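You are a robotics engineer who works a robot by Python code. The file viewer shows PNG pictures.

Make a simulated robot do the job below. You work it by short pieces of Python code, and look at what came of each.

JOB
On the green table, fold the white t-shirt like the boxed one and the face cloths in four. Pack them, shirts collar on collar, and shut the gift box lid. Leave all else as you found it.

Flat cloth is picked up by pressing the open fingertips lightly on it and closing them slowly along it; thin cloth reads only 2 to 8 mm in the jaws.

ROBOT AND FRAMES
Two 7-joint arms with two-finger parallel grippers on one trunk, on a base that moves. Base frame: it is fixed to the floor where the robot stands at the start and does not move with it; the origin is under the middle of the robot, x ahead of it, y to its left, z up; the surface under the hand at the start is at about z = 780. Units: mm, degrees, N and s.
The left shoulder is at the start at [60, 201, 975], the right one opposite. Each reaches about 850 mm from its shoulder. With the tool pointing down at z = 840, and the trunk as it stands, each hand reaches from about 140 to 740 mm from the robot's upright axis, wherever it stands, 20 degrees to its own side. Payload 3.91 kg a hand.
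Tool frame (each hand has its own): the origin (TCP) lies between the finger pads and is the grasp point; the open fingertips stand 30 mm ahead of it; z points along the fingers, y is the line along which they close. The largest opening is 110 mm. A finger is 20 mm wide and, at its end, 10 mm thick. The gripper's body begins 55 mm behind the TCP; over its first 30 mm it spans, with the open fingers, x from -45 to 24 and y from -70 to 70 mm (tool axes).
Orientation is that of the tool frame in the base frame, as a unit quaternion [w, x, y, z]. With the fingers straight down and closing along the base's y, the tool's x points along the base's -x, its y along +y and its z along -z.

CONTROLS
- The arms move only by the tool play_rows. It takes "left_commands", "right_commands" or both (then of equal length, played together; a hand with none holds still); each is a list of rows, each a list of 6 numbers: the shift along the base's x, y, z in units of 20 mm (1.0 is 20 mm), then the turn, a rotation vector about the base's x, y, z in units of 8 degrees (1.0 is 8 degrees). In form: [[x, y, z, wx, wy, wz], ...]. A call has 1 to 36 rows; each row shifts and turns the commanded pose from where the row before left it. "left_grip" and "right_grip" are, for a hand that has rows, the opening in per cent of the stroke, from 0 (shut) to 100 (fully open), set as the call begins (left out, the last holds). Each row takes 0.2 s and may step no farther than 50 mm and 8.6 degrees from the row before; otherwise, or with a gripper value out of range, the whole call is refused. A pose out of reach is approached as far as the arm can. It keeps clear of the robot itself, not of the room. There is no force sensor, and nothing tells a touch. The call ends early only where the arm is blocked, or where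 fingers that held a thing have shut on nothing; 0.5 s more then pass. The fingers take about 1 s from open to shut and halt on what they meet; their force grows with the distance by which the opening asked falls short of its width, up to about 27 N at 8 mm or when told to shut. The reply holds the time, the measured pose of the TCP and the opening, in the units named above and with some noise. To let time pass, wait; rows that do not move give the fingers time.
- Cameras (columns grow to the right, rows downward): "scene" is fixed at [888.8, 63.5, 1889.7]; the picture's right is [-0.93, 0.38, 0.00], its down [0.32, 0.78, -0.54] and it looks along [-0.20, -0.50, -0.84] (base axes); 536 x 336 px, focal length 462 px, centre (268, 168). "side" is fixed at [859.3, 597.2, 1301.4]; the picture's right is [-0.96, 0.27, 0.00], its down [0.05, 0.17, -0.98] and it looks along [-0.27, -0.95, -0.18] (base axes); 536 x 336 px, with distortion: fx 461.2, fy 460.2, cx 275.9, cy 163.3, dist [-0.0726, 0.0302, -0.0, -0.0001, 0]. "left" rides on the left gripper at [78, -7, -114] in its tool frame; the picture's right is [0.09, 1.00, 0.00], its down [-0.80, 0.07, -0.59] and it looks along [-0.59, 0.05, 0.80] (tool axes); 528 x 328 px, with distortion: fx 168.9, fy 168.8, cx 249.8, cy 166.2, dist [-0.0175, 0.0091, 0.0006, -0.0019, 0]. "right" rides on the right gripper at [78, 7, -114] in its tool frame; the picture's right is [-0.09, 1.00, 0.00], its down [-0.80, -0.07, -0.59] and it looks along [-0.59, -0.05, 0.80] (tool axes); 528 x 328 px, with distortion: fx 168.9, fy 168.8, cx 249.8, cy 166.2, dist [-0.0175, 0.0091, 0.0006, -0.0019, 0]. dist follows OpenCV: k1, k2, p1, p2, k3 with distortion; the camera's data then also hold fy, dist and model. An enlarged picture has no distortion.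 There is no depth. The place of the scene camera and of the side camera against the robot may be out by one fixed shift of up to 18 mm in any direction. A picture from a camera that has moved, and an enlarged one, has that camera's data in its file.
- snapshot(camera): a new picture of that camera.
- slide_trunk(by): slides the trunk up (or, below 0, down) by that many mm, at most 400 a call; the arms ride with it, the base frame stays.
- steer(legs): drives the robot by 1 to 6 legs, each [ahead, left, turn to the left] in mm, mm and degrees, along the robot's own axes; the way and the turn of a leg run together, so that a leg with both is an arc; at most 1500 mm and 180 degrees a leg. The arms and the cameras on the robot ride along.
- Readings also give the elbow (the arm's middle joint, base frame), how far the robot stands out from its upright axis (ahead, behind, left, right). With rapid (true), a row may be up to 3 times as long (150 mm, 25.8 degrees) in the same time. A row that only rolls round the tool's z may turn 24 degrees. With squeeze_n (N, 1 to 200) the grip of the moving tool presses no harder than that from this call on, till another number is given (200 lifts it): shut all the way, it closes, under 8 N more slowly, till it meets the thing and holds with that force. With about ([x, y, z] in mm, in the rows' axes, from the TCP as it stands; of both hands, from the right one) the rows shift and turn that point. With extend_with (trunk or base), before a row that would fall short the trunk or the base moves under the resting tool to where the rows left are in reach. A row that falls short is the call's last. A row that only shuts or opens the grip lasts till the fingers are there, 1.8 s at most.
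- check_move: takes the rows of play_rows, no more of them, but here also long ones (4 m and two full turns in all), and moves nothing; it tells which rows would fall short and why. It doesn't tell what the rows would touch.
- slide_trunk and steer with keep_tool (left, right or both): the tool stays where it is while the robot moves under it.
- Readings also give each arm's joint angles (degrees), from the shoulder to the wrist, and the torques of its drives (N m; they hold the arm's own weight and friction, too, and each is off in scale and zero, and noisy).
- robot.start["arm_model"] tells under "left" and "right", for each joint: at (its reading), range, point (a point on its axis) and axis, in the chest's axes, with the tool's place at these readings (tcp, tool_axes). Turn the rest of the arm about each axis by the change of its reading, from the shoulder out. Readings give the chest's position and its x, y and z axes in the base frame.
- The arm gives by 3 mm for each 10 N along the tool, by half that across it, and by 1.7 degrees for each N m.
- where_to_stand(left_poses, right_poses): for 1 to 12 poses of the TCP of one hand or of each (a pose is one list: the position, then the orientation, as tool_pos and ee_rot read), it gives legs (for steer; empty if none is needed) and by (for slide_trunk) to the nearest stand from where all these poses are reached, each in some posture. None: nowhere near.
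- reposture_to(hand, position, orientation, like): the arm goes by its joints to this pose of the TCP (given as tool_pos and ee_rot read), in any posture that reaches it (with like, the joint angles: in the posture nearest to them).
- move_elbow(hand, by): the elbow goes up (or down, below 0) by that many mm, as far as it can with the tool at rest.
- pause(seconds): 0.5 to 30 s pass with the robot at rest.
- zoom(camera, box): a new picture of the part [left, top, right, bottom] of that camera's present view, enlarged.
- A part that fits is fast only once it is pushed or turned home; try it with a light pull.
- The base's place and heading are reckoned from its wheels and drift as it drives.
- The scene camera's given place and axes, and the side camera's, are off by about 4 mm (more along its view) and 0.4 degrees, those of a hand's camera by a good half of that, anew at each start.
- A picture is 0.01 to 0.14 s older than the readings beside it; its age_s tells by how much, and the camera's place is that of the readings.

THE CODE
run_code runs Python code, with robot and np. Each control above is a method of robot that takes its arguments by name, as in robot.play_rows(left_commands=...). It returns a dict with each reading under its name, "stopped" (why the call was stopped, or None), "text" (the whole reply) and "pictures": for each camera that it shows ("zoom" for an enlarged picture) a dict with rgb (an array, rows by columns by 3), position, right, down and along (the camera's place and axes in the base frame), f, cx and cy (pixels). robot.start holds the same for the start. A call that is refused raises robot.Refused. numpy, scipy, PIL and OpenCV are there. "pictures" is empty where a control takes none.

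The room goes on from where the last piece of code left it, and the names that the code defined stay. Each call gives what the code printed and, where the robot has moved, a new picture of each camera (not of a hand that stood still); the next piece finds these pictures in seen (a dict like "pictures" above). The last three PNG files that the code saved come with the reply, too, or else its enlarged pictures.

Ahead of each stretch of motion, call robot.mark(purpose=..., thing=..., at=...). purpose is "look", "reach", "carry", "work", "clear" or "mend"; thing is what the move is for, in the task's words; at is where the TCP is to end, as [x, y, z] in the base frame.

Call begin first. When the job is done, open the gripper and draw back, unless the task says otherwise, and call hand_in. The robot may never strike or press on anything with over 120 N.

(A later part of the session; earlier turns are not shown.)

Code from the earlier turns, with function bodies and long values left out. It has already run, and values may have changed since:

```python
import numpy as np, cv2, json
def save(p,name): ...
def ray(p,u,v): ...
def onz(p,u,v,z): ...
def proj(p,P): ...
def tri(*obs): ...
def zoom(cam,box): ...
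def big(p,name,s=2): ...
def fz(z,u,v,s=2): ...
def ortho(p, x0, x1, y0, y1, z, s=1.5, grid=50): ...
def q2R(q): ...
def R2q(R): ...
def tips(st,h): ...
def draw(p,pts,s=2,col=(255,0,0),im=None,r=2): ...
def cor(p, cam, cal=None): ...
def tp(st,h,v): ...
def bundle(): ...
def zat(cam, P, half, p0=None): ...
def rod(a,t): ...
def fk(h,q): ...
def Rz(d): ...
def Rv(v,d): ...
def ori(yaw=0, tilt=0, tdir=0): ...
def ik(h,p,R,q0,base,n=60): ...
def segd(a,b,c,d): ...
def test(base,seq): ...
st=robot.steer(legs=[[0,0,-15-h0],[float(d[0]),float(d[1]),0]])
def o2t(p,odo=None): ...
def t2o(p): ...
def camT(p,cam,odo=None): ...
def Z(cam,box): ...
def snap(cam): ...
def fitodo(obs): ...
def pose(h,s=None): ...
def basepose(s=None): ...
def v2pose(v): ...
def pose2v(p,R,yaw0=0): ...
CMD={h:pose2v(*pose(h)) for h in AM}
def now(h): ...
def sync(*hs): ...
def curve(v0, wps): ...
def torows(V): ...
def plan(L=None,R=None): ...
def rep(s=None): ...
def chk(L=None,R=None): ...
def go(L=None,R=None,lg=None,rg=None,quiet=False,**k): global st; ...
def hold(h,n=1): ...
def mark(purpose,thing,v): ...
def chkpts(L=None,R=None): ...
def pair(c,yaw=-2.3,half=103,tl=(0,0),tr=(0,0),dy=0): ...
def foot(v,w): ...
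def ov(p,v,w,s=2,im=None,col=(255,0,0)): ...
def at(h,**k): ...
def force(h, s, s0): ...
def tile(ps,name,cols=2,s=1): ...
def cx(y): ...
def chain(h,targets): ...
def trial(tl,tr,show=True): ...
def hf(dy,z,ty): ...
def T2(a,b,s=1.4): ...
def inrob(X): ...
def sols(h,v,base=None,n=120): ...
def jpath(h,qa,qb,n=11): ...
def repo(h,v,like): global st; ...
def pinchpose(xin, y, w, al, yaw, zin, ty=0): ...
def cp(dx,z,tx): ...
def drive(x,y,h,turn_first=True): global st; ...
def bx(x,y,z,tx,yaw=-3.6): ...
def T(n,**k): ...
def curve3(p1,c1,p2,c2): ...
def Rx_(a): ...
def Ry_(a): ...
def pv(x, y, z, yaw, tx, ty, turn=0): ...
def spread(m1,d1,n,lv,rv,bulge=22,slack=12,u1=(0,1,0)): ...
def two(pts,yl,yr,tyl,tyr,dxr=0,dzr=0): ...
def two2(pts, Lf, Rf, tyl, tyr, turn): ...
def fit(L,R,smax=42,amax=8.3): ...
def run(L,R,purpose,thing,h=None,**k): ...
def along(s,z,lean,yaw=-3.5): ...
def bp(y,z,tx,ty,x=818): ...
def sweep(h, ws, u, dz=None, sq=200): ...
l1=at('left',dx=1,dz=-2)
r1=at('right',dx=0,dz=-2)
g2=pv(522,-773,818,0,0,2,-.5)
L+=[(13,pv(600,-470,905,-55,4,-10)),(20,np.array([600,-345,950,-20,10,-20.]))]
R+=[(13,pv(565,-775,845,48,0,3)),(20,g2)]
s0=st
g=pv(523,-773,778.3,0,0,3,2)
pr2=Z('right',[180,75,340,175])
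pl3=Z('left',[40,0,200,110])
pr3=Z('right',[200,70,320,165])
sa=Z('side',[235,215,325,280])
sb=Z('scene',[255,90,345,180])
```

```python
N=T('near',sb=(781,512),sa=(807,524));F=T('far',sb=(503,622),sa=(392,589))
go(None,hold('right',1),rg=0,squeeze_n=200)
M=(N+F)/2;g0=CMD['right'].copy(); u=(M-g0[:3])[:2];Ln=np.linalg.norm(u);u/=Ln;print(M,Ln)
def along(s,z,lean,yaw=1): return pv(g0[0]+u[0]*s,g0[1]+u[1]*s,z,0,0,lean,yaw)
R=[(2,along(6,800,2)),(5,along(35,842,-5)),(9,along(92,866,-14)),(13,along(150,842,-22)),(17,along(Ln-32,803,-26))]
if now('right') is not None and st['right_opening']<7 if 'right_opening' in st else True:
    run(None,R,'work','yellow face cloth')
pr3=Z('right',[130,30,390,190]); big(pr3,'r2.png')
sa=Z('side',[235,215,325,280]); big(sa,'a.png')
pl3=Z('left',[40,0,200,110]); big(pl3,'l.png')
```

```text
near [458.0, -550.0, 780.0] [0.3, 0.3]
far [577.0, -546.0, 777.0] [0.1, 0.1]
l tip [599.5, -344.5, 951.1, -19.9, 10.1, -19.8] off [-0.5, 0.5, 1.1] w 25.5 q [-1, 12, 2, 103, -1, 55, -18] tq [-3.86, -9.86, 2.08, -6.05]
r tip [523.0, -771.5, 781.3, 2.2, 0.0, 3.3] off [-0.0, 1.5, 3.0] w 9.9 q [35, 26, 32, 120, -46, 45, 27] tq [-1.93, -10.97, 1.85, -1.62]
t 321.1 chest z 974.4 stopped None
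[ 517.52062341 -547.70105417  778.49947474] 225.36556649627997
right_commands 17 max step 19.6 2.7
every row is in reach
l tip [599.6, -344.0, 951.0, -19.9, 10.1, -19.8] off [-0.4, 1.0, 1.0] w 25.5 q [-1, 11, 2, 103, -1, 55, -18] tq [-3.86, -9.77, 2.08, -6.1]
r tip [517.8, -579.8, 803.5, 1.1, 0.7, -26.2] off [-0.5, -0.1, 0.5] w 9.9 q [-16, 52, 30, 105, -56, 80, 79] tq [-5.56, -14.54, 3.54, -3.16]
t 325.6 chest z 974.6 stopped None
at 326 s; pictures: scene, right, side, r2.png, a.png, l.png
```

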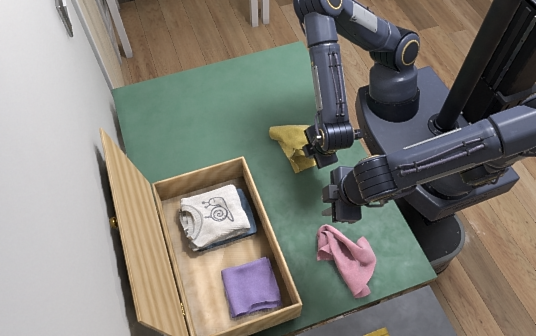

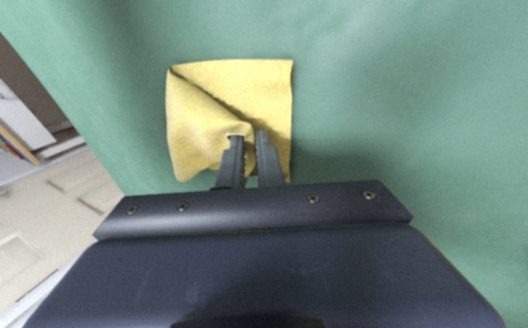

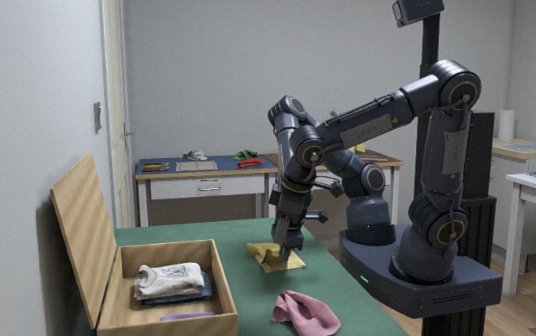

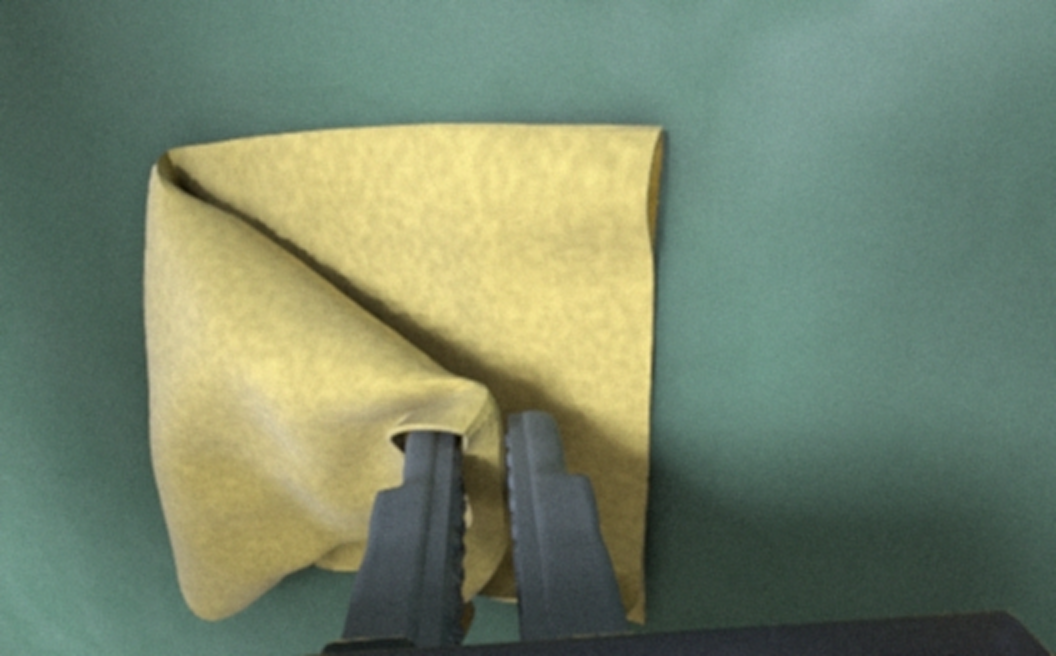

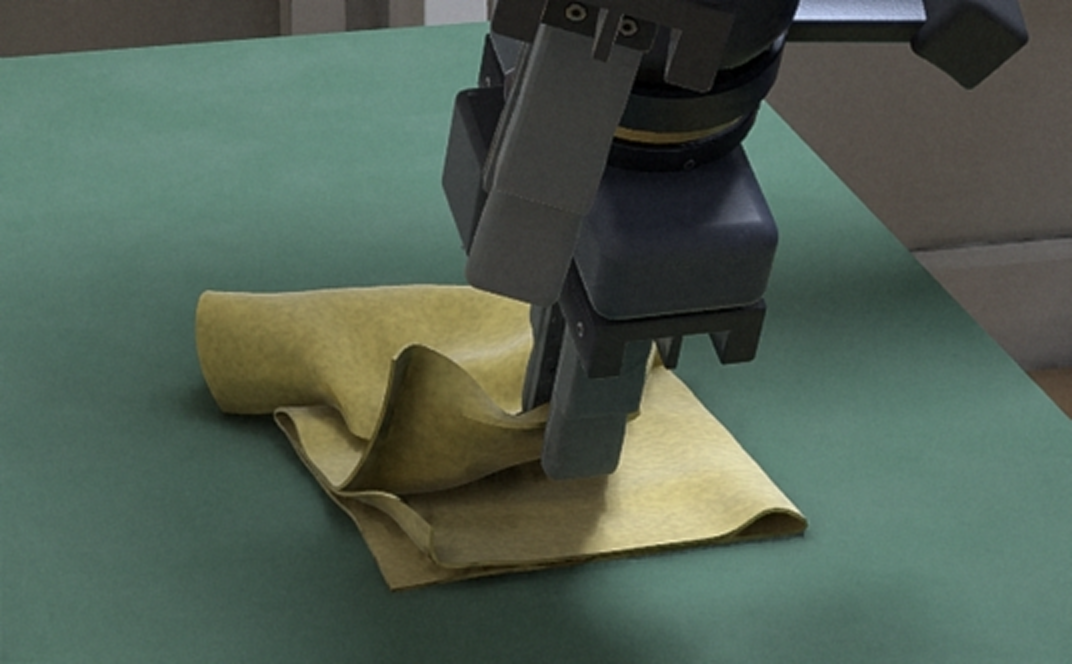

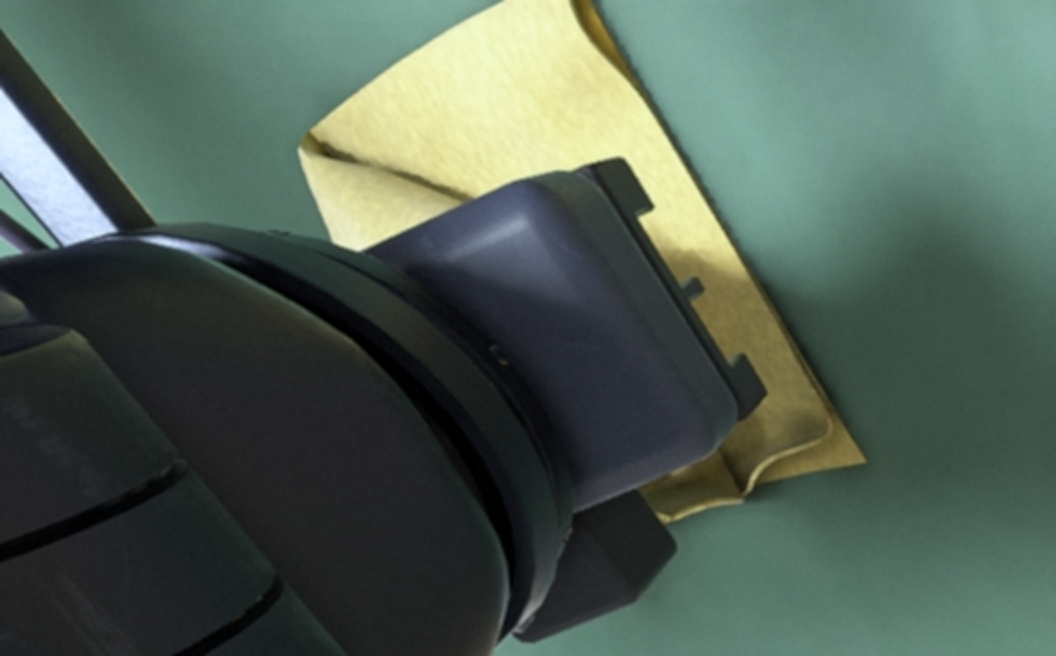

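```python
pr3=Z('right',[190,90,300,195]); big(pr3,'r2.png')
sb=Z('scene',[260,112,330,180]); big(sb,'b.png')
sa=Z('side',[240,235,312,278]); big(sa,'a.png')
print([k for k in st.keys()])
```

```text
['stopped', 'text', 'time', 'left_tool_pos', 'left_ee_rot', 'left_width', 'left_joint angles', 'left_joint torques', 'left_elbow', 'right_tool_pos', 'right_ee_rot', 'right_width', 'right_joint angles', 'right_joint torques', 'right_elbow', "right joints allow a turn about the tool's z of", 'trunk travel left (down, up)', 'robot x, y, heading', 'stands out', 'chest position', 'chest axes', 'pictures']
at 326 s; pictures: r2.png, b.png, a.png
```

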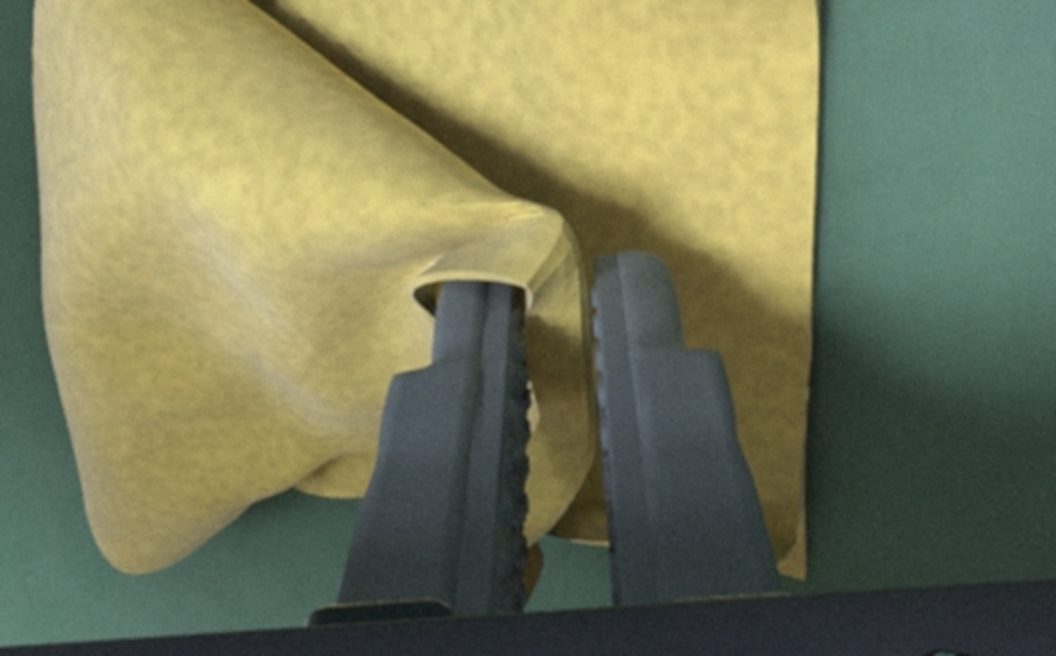

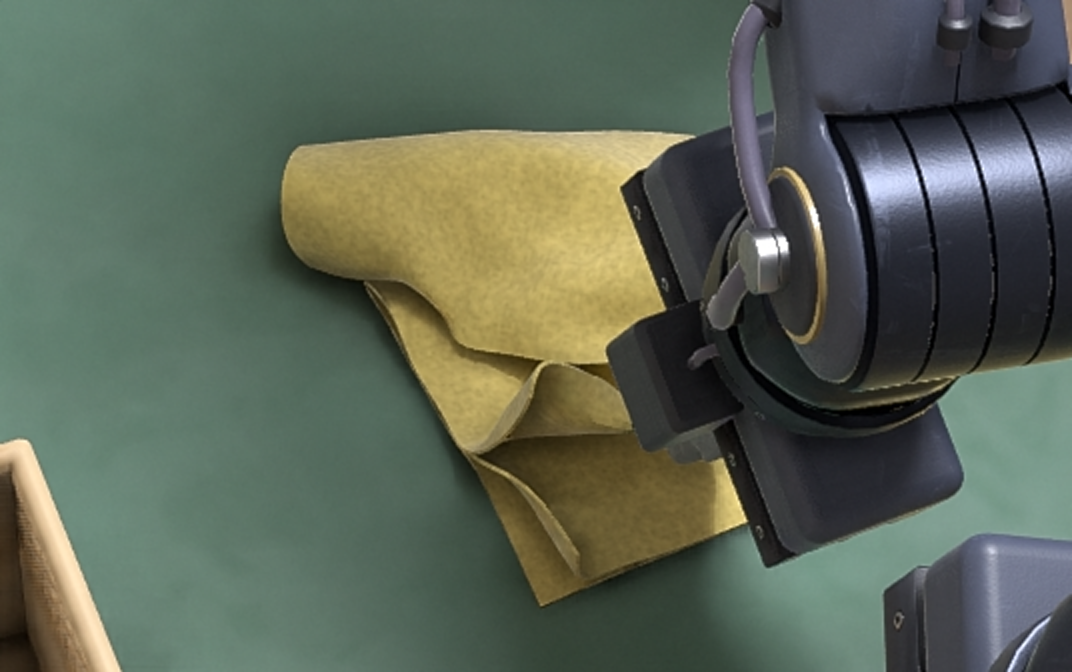

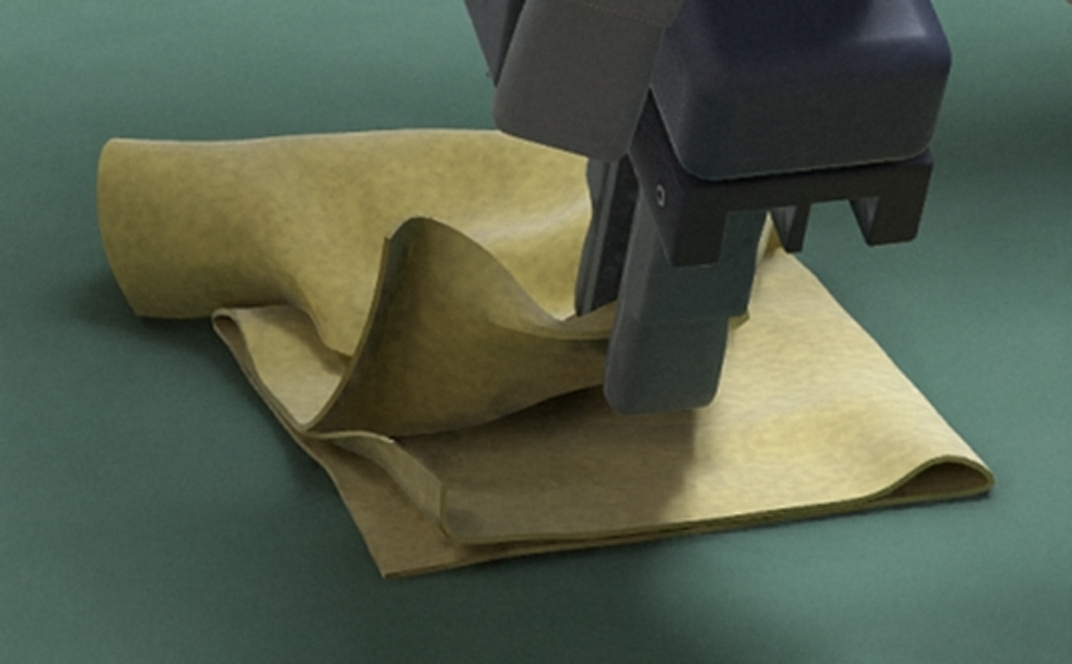

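```python
R=[(3,along(Ln-60,832,-22)),(7,along(125,868,-12)),(11,along(70,872,0))]
run(None,R,'mend','yellow face cloth')
pr3=Z('right',[130,30,390,190]); big(pr3,'r2.png')
sa=Z('side',[230,200,330,280]); big(sa,'a.png')
sb=Z('scene',[245,85,345,180]); big(sb,'b.png')
```

```text
right_commands 11 max step 18.9 3.7
every row is in reach
l tip [599.6, -344.6, 951.1, -20.0, 10.1, -19.8] off [-0.4, 0.4, 1.1] w 25.5 q [-1, 12, 2, 103, -1, 55, -18] tq [-3.87, -10.2, 2.08, -5.99]
r tip [521.1, -703.7, 871.8, 1.0, 0.0, -0.2] off [-0.2, -0.7, -0.2] w 9.9 q [24, 19, 41, 117, -37, 61, 37] tq [-4.63, -10.16, 3.29, -4.31]
t 328.6 chest z 974.6 stopped None
at 329 s; pictures: scene, right, side, r2.png, a.png, b.png
```

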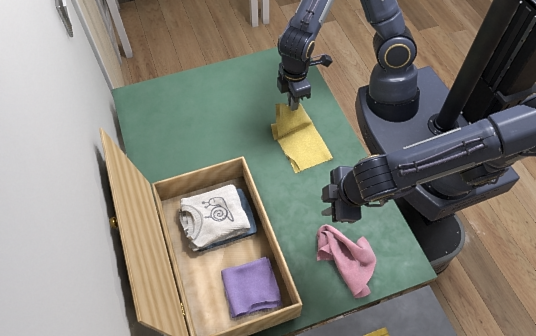

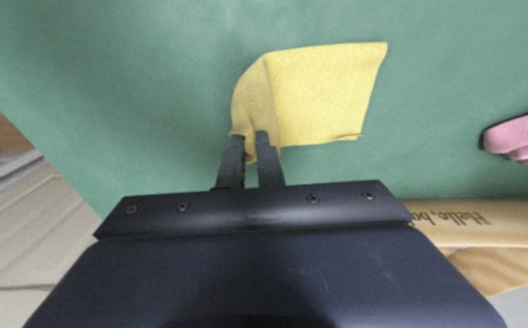

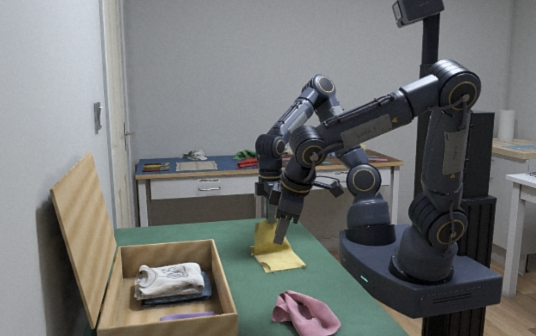

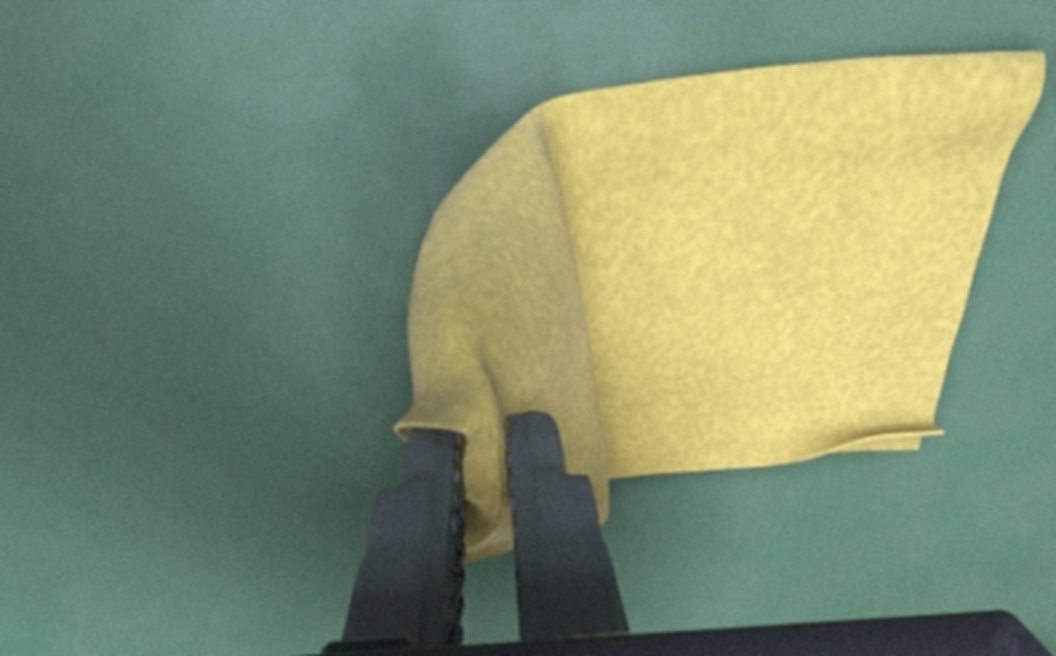

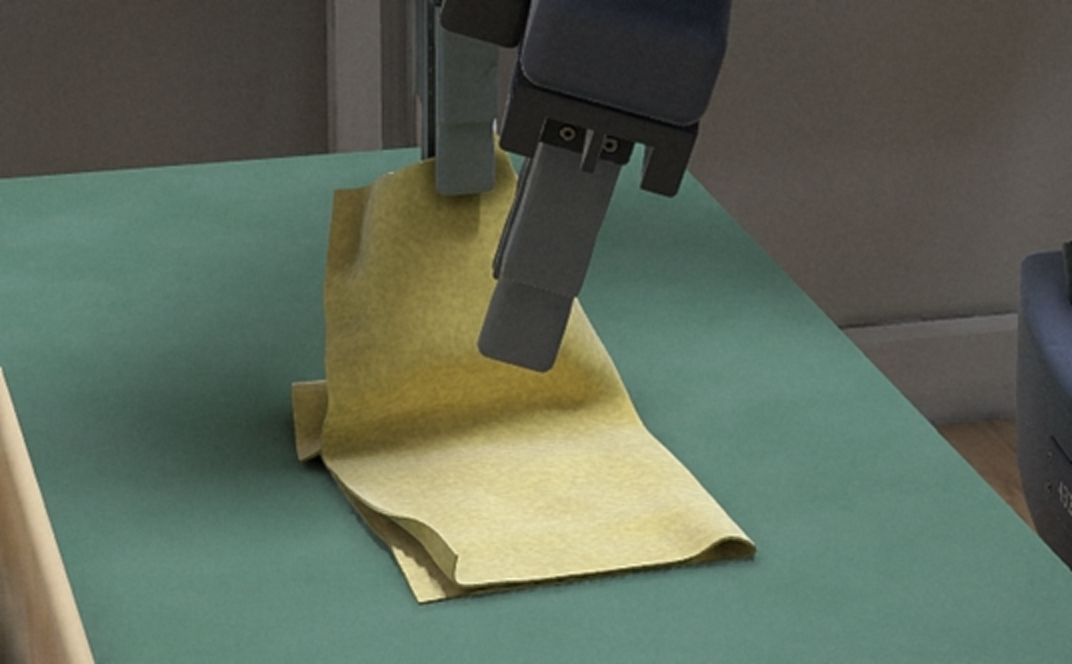

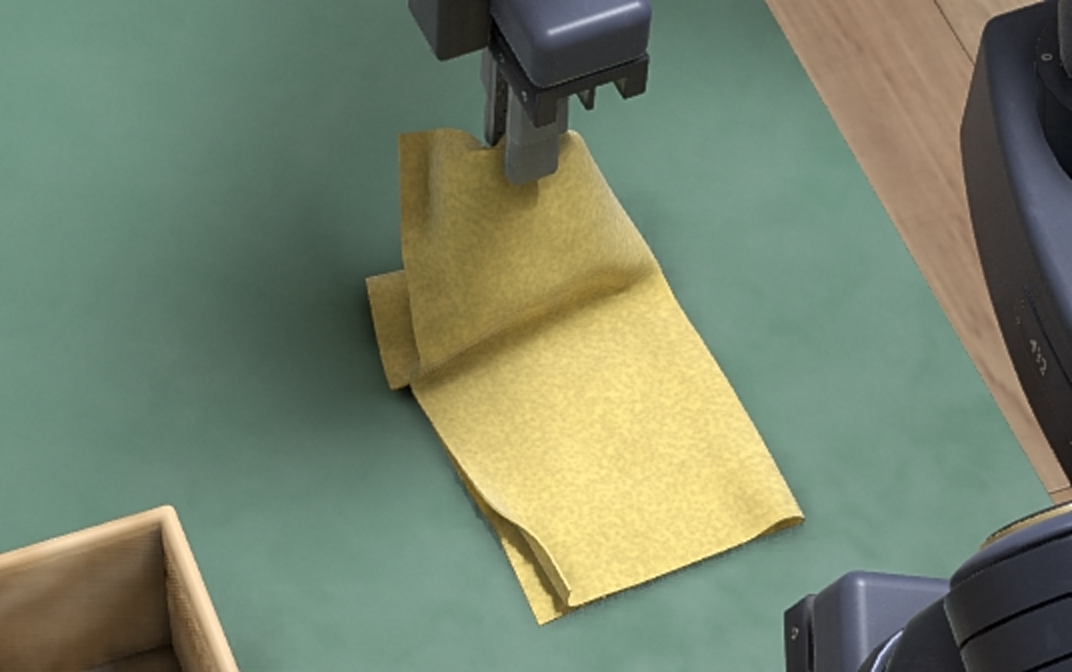

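```python
R=[(3,along(40,850,6)),(7,along(5,815,8)),(10,along(-8,792,5))]
run(None,R,'mend','yellow face cloth')
pr3=Z('right',[160,30,420,190]); big(pr3,'r2.png')
sa=Z('side',[230,215,320,280]); big(sa,'a.png')
sb=Z('scene',[245,85,345,180]); big(sb,'b.png')
```

```text
right_commands 10 max step 14.9 2.5
every row is in reach
l tip [599.5, -344.7, 951.1, -19.8, 10.1, -19.8] off [-0.5, 0.3, 1.1] w 25.5 q [-1, 12, 2, 103, -1, 55, -18] tq [-3.88, -10.09, 2.16, -6.33]
r tip [522.3, -781.1, 791.1, 0.9, 0.0, 5.2] off [-0.9, -0.1, -0.9] w 9.9 q [39, 24, 34, 119, -41, 46, 22] tq [-4.25, -12.93, 3.32, -3.17]
t 331.4 chest z 974.4 stopped None
at 331 s; pictures: scene, right, side, r2.png, a.png, b.png
```

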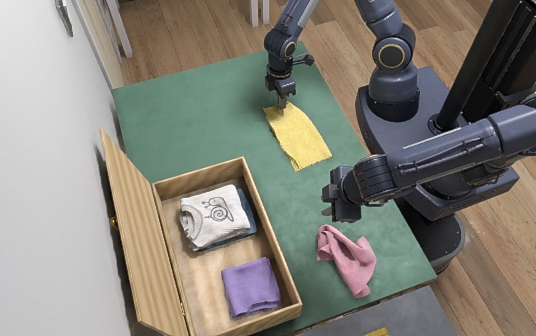

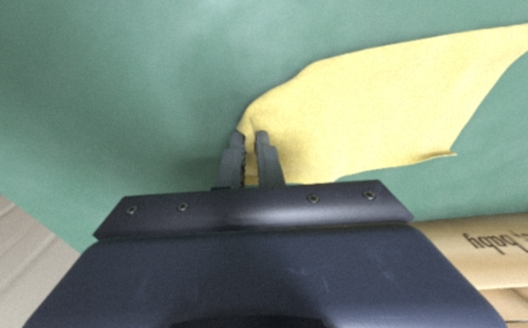

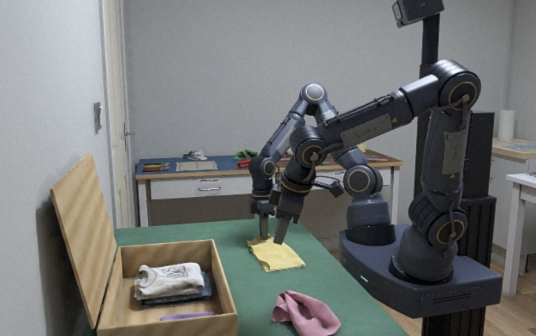

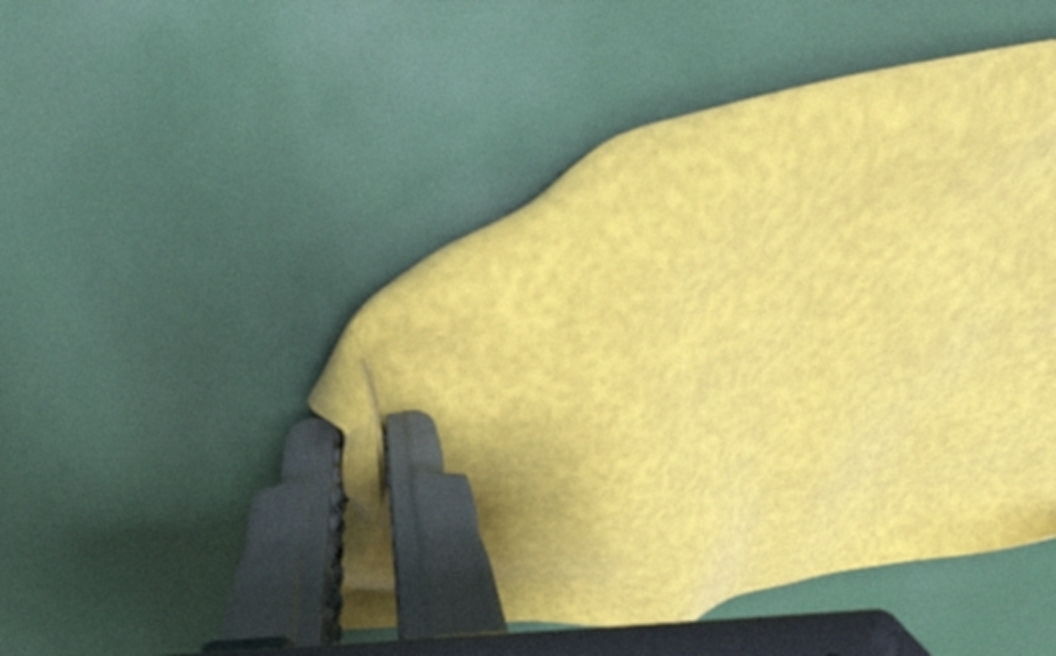

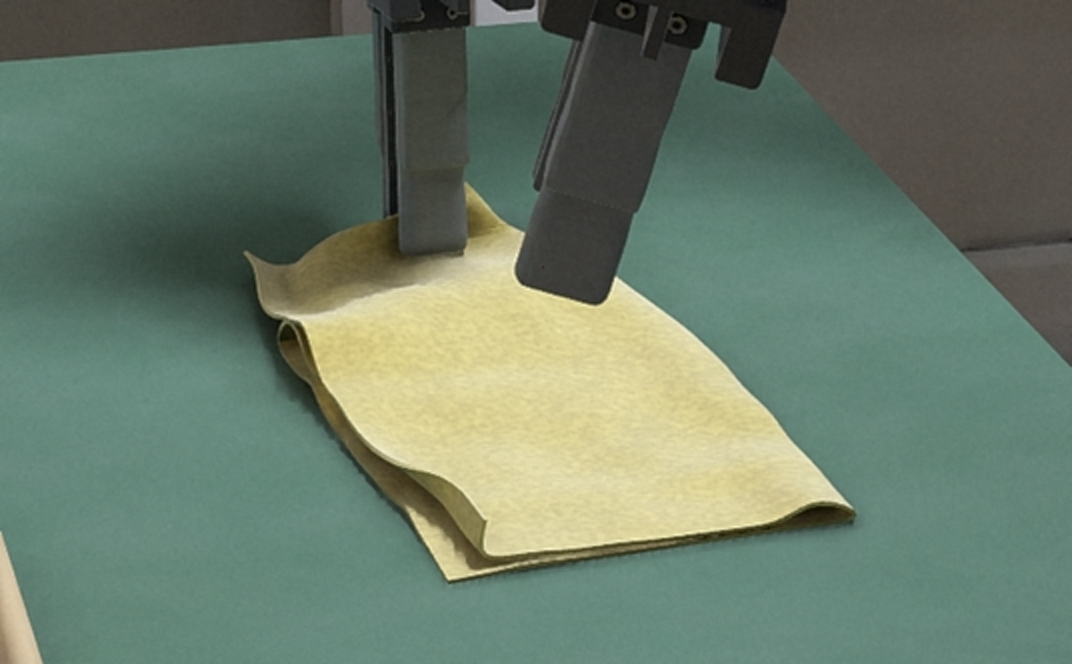

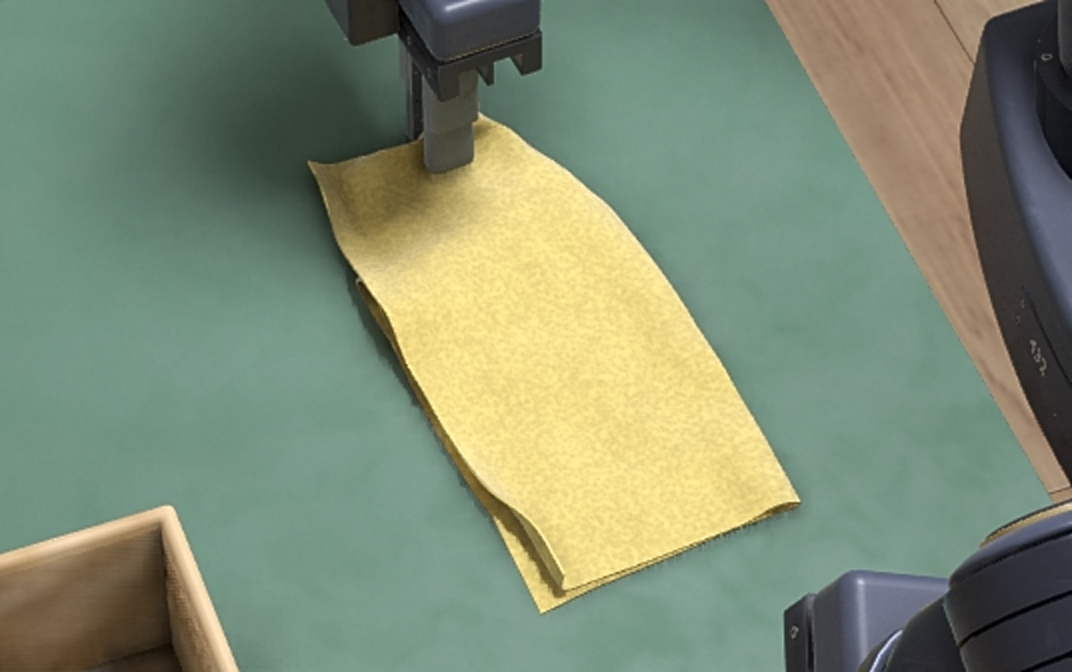

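```python
A=T('A tip',sa=(245,252),sb=(308,160));Ab=T('A base',sa=(266,312),sb=(335,238))
B=T('B tip',sa=(486,518),sb=(563,573));Bb=T('B base',sa=(488,555),sb=(566,589));T('B side',sa=(430,474),sb=(515,508));C=T('C',sa=(449,581),sb=(542,612))
pl3=Z('left',[70,20,200,110]); big(pl3,'l.png')
s2=Z('side',[243,232,283,257]); big(s2,'a.png')
```

```text
A tip [576.0, -801.0, 784.0] [0.2, 0.2]
A base [579.0, -760.0, 778.0] [0.9, 0.9]
B tip [563.0, -557.0, 791.0] [0.4, 0.4]
B base [562.0, -555.0, 781.0] [0.1, 0.1]
B side [568.0, -594.0, 790.0] [0.3, 0.3]
C [574.0, -551.0, 777.0] [0.1, 0.1]
at 331 s; pictures: l.png, a.png
```

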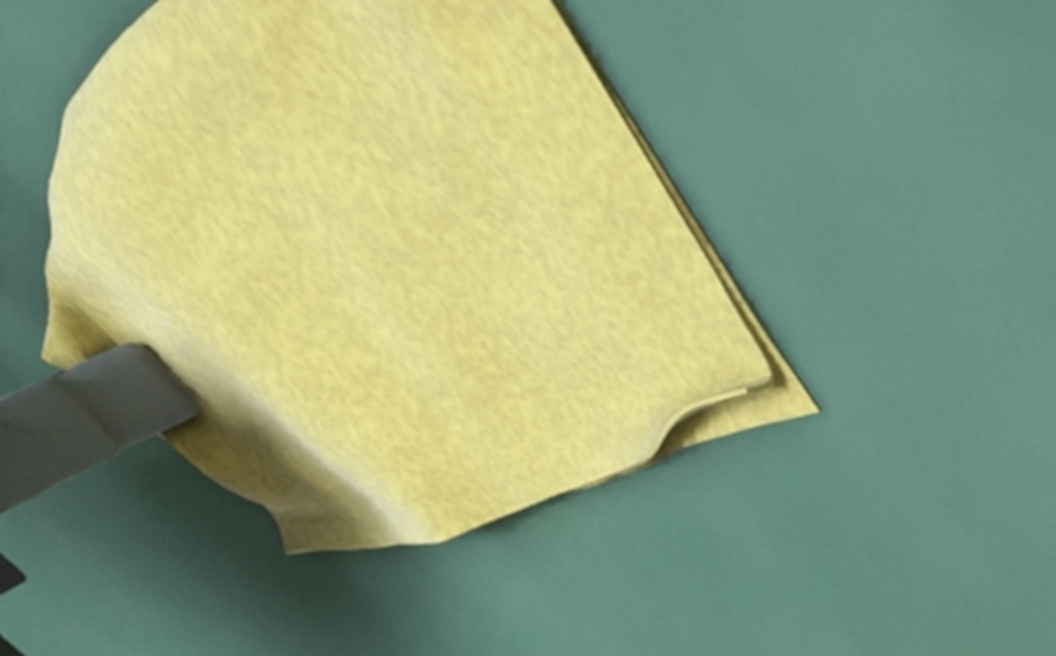

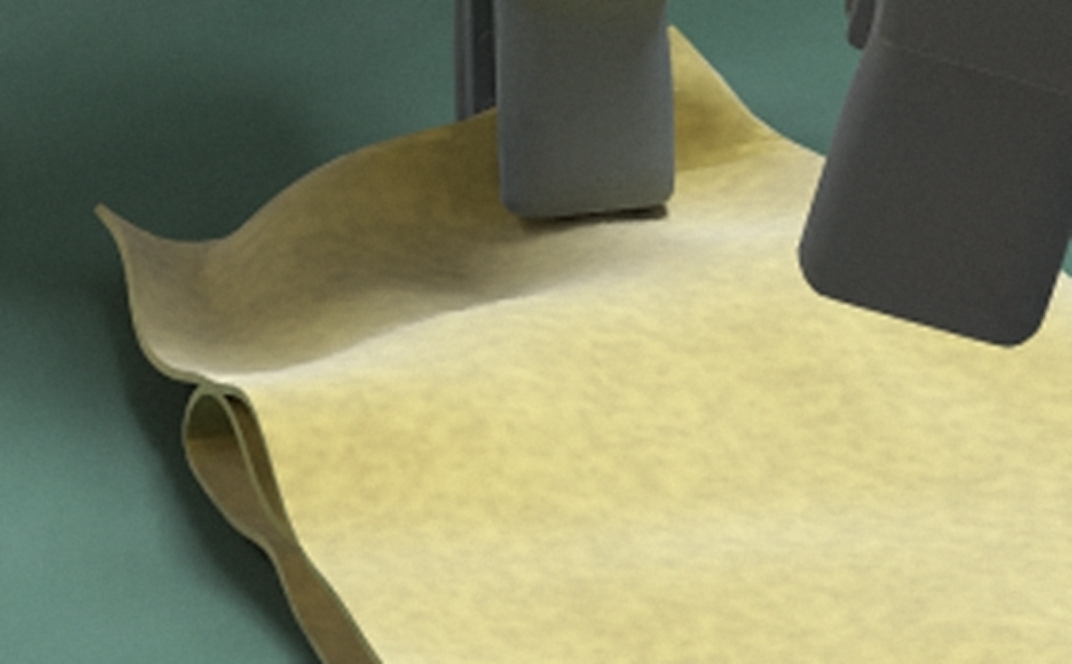

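```python
gl=pv(558,-570,812,-90,0,0);gr=pv(566,-786,812,90,0,0)
mark('mend','yellow face cloth',gr)
go(None,[(2,at('right',dy=2))],rg=30,quiet=True)
R=[(3,at('right',z=825,dy=-4,dyaw=6)),(9,pv(548,-788,838,50,0,2)),(16,gr)]
L=[(8,pv(575,-490,900,-60,3,-8)),(16,gl)]
run(L,R,'mend','yellow face cloth',lg=28)
pl3=Z('left',[170,60,350,175]);pr3=Z('right',[170,60,350,175])
tile([ov(pl3,pv(558,-570,782,-90,0,0),28),ov(pr3,pv(566,-786,781,90,0,0),30)],'l.png',1,1)
sa=Z('side',[230,215,320,280]); big(sa,'a.png')
```

```text
left_commands 18 max step 21.0 5.5
right_commands 18 max step 14.0 7.3
every row is in reach
l tip [557.0, -569.9, 813.2, -89.8, 0.0, -0.2] off [-1.0, 0.1, 1.2] w 28.6 q [-28, 47, 13, 96, -31, 55, -30] tq [-5.12, -15.55, 2.4, -4.74]
r tip [565.8, -786.8, 812.0, 89.9, 0.2, -0.1] off [-0.2, -0.8, 0.0] w 29.6 q [44, 32, 49, 110, -53, 61, -56] tq [-5.34, -14.39, 4.89, -3.54]
t 337.1 chest z 974.2 stopped None
at 337 s; pictures: scene, right, left, side, l.png, a.png
```

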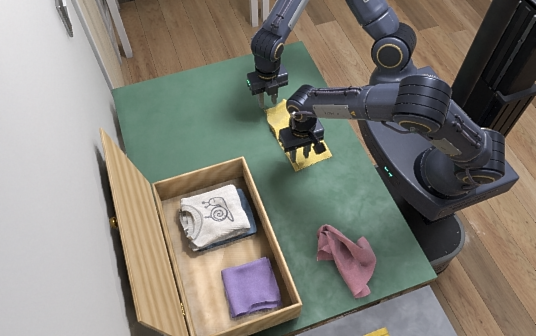

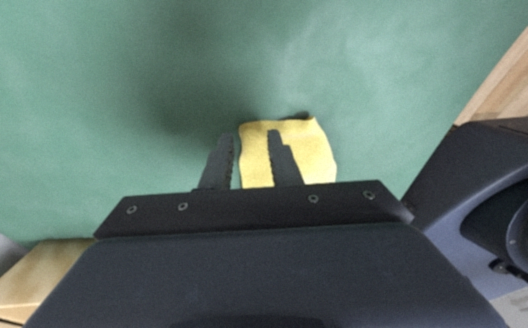

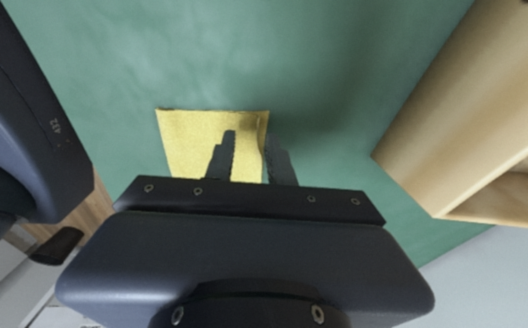

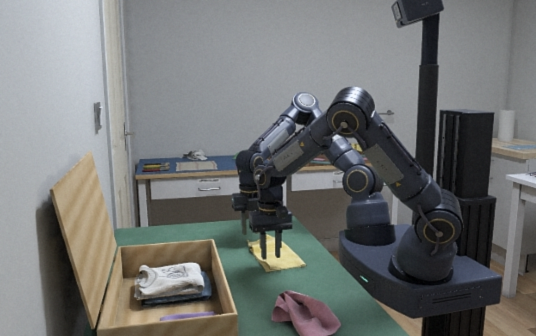

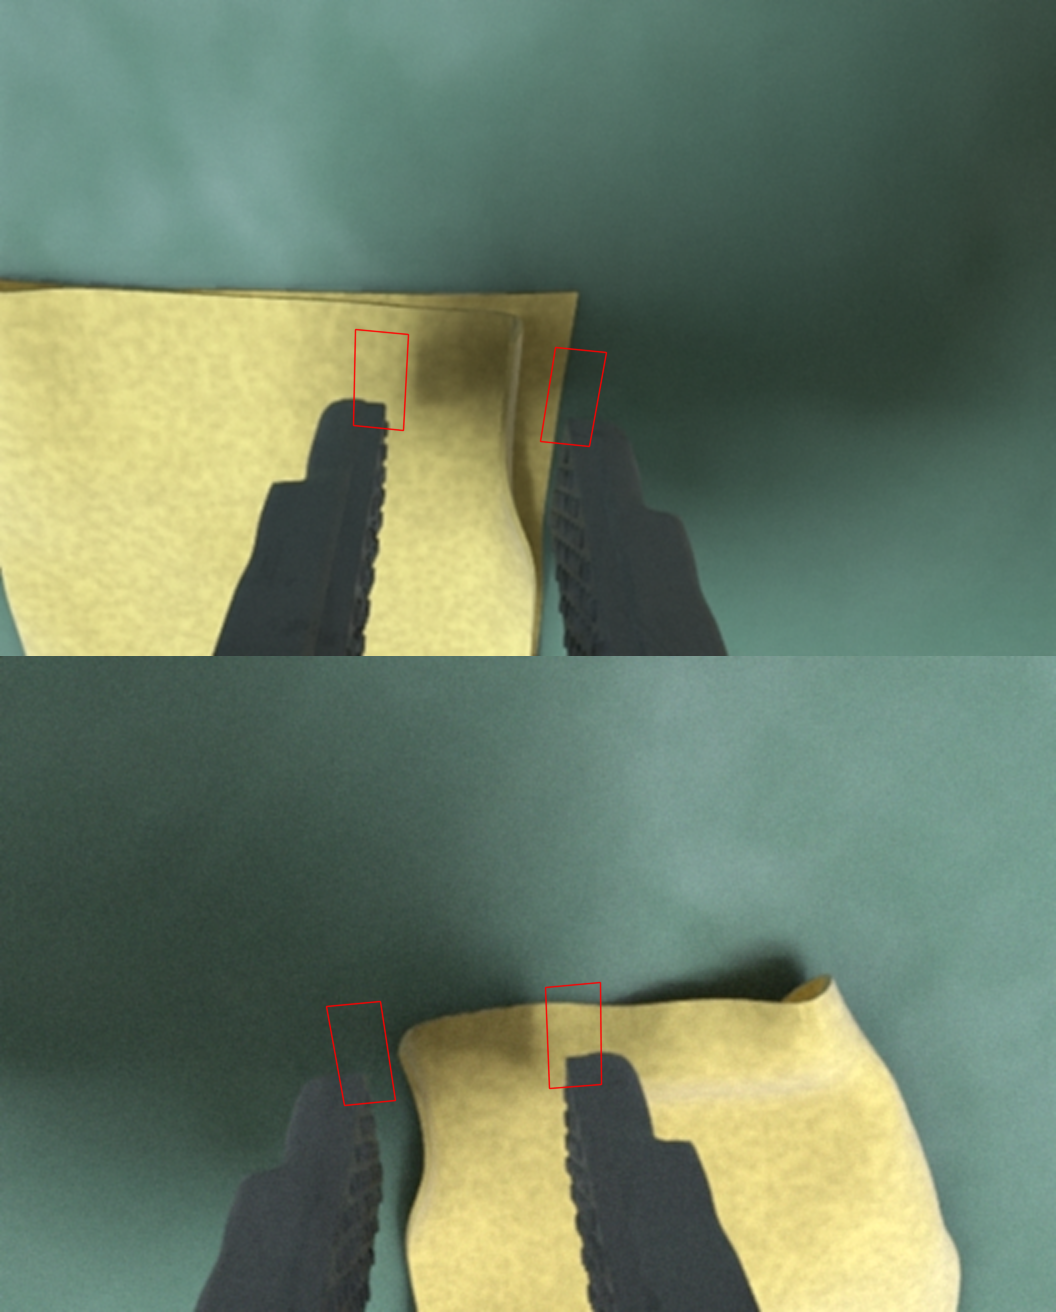

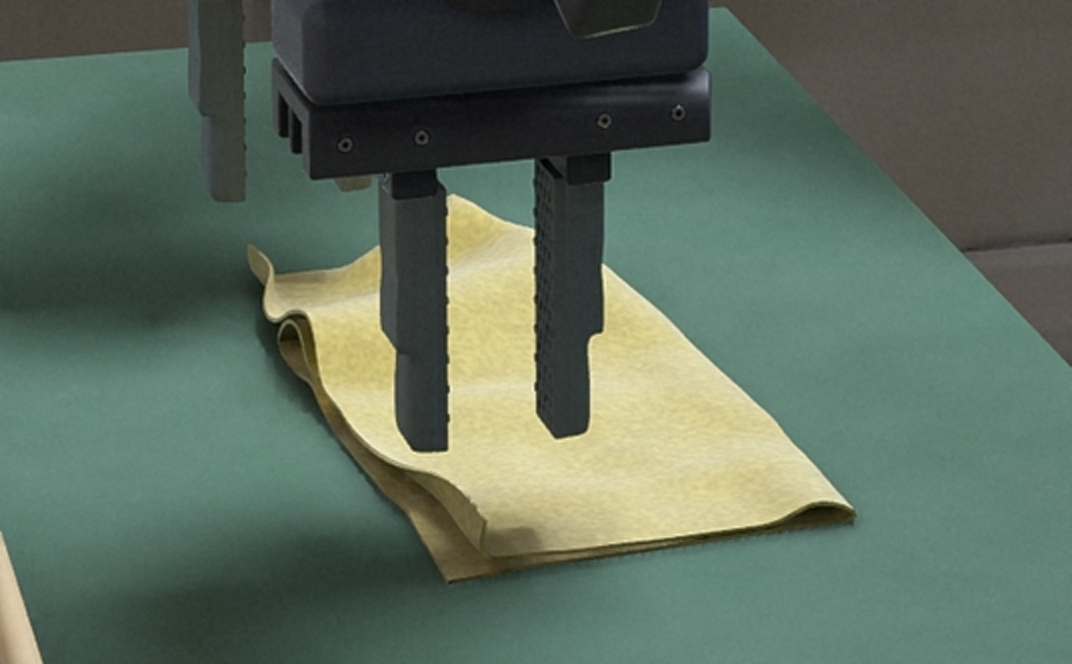

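```python
s0=st
gl=pv(560,-569.5,780.8,-90,0,0);gr=pv(569.5,-777,778.8,90,0,0)
mark('mend','yellow face cloth',gr)
go([(5,gl)],[(5,gr)],lg=23,rg=26);print(force('left',st,s0),force('right',st,s0))
a=Z('left',[180,75,340,175]);b=Z('right',[180,75,340,175])
go(hold('left',1),hold('right',1),lg=0,rg=0,squeeze_n=7.8)
pl3=Z('left',[180,75,340,175]);pr3=Z('right',[180,75,340,175]); tile([a,b,pl3,pr3],'l.png',2,1.3)
sa=Z('side',[235,225,310,280]); big(sa,'a.png')
```

```text
l tip [559.4, -569.7, 782.4, -89.8, -0.2, -0.0] off [-0.6, -0.2, 1.6] w 22.4 q [-27, 51, 11, 96, -33, 51, -29] tq [-5.66, -14.43, 2.19, -3.79]
r tip [568.8, -778.1, 781.0, 90.1, -0.2, -0.1] off [-0.7, -1.1, 2.2] w 25.8 q [41, 37, 46, 111, -57, 58, -53] tq [-4.77, -11.27, 4.01, -2.34]
t 339.1 chest z 974.3 stopped None
[1.2 0.4 2.1] [-1.5 -2.1  9.6]
l tip [559.5, -569.8, 783.8, -89.8, -0.0, 0.2] off [-0.5, -0.3, 3.0] w 4.4 q [-28, 51, 11, 96, -33, 51, -29] tq [-4.74, -13.74, 1.93, -3.14]
r tip [569.0, -777.3, 781.1, 90.2, 0.0, -0.2] off [-0.5, -0.3, 2.3] w 2.0 q [41, 37, 46, 111, -57, 58, -53] tq [-4.4, -11.56, 3.28, -2.18]
t 341.7 chest z 974.3 stopped None
at 342 s; pictures: scene, right, left, side, l.png, a.png
```

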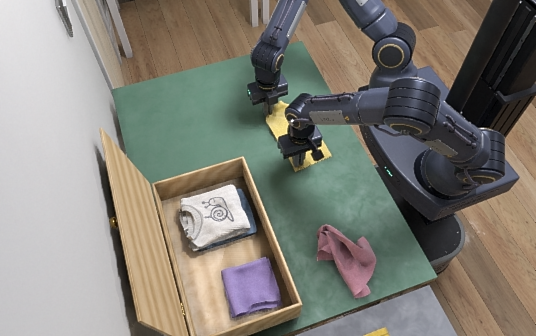

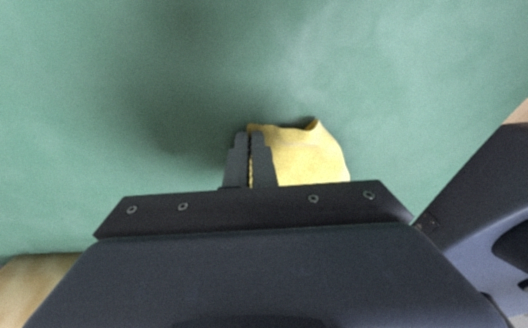

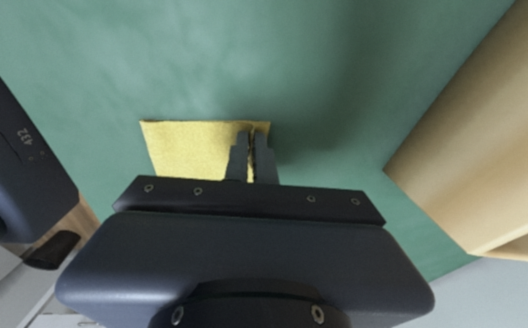

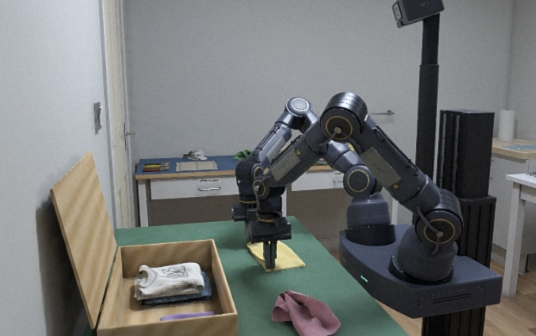

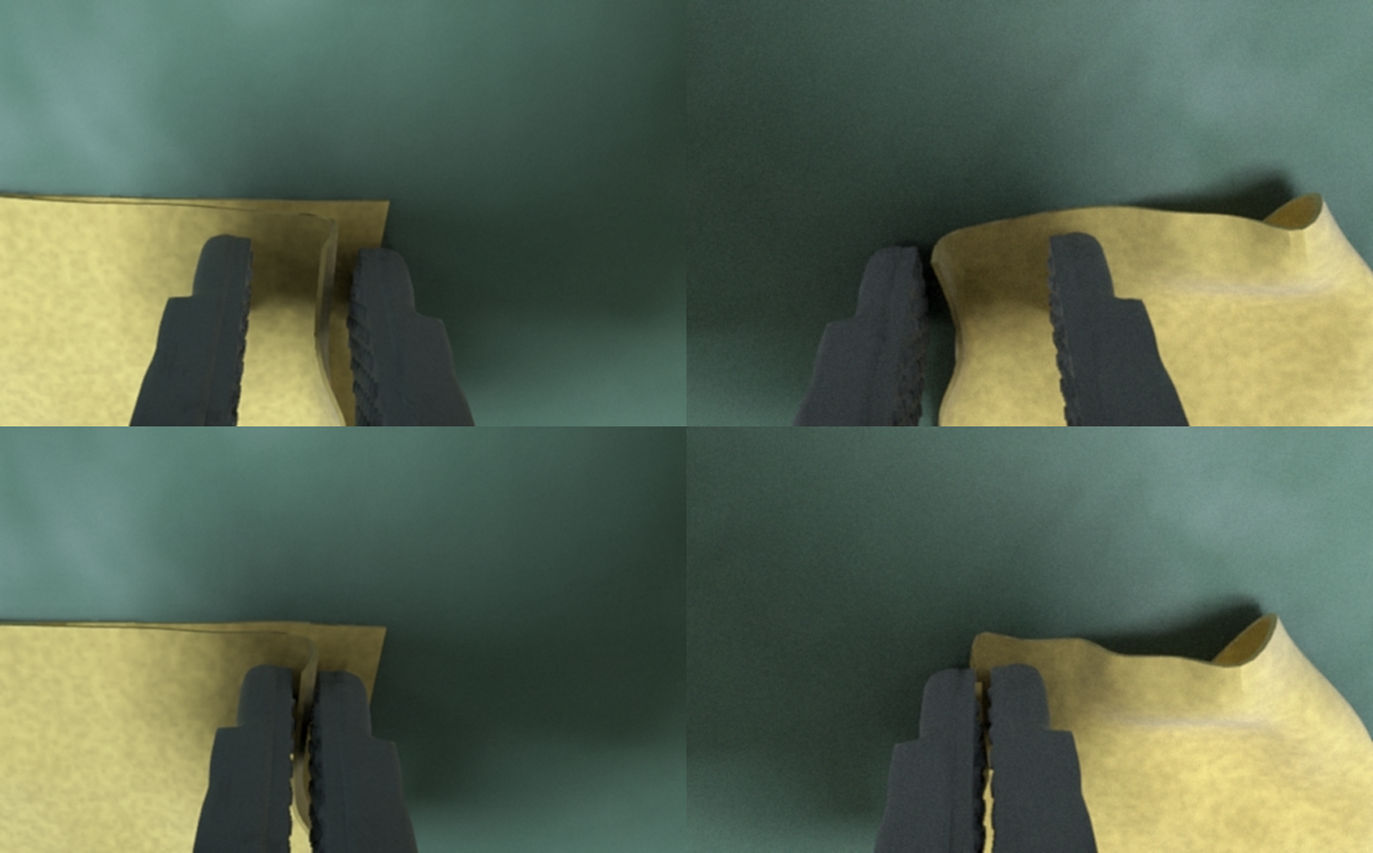

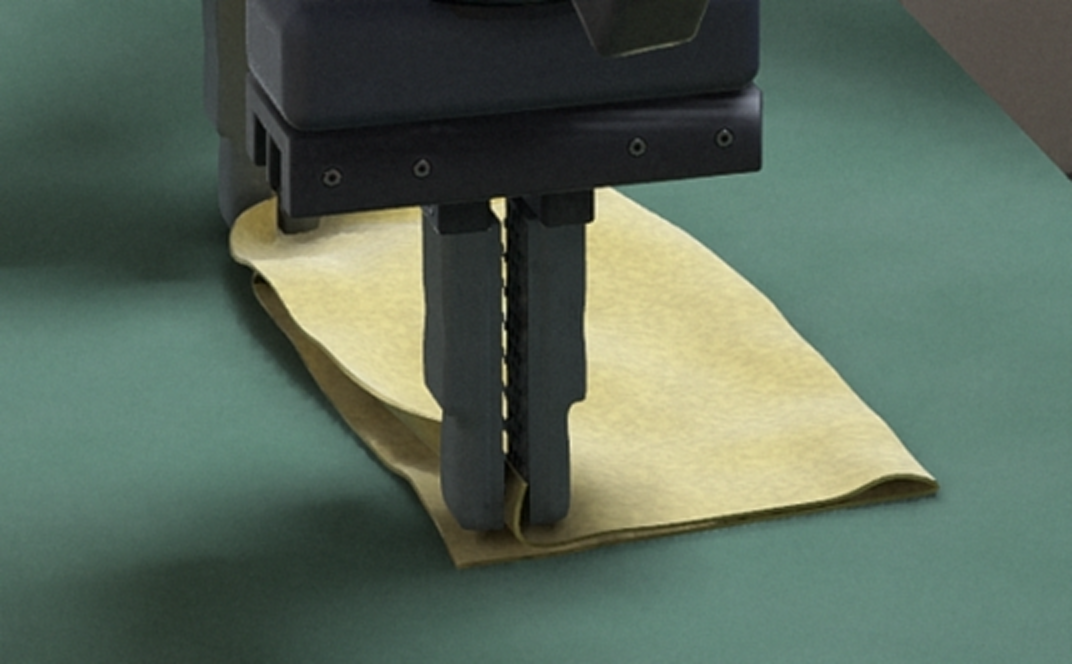

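```python
go(hold('left',1),hold('right',1),lg=0,rg=0,squeeze_n=200,quiet=True)
L=[(3,pv(556,-569,830,-90,0,0)),(8,pv(565,-567,960,-90,3,-2)),(13,pv(590,-566,1050,-90,5,-3)),(15,pv(590,-566,1050,-90,5,-3))]
R=[(3,pv(562,-778,825,90,0,0)),(8,pv(567,-778,950,90,3,3)),(13,pv(590,-779,1038,90,5,4)),(15,pv(590,-779,1038,90,5,4))]
run(L,R,'mend','yellow face cloth')
sa=Z('side',[215,135,325,270]); sb=Z('scene',[240,40,350,175])
big(sa,'a.png');big(sb,'b.png')
pr3=Z('right',[215,55,315,145]);pl3=Z('left',[200,55,300,145]);tile([pl3,pr3],'l.png',1,2)
```

```text
left_commands 15 max step 28.7 0.9
right_commands 15 max step 27.6 1.1
every row is in reach
l tip [589.2, -566.4, 1050.9, -89.9, 4.8, -2.8] off [-0.8, -0.4, 0.9] w 2.0 q [-32, 34, 18, 70, -25, 87, -40] tq [-4.93, -13.63, 2.1, -6.1]
r tip [590.2, -779.3, 1038.1, 90.2, 4.9, 3.8] off [0.2, -0.3, 0.1] w 1.7 q [44, 16, 63, 86, -32, 87, -72] tq [-3.72, -12.13, 4.1, -5.04]
t 345.4 chest z 974.0 stopped None
at 346 s; pictures: scene, right, left, side, a.png, b.png, l.png
```

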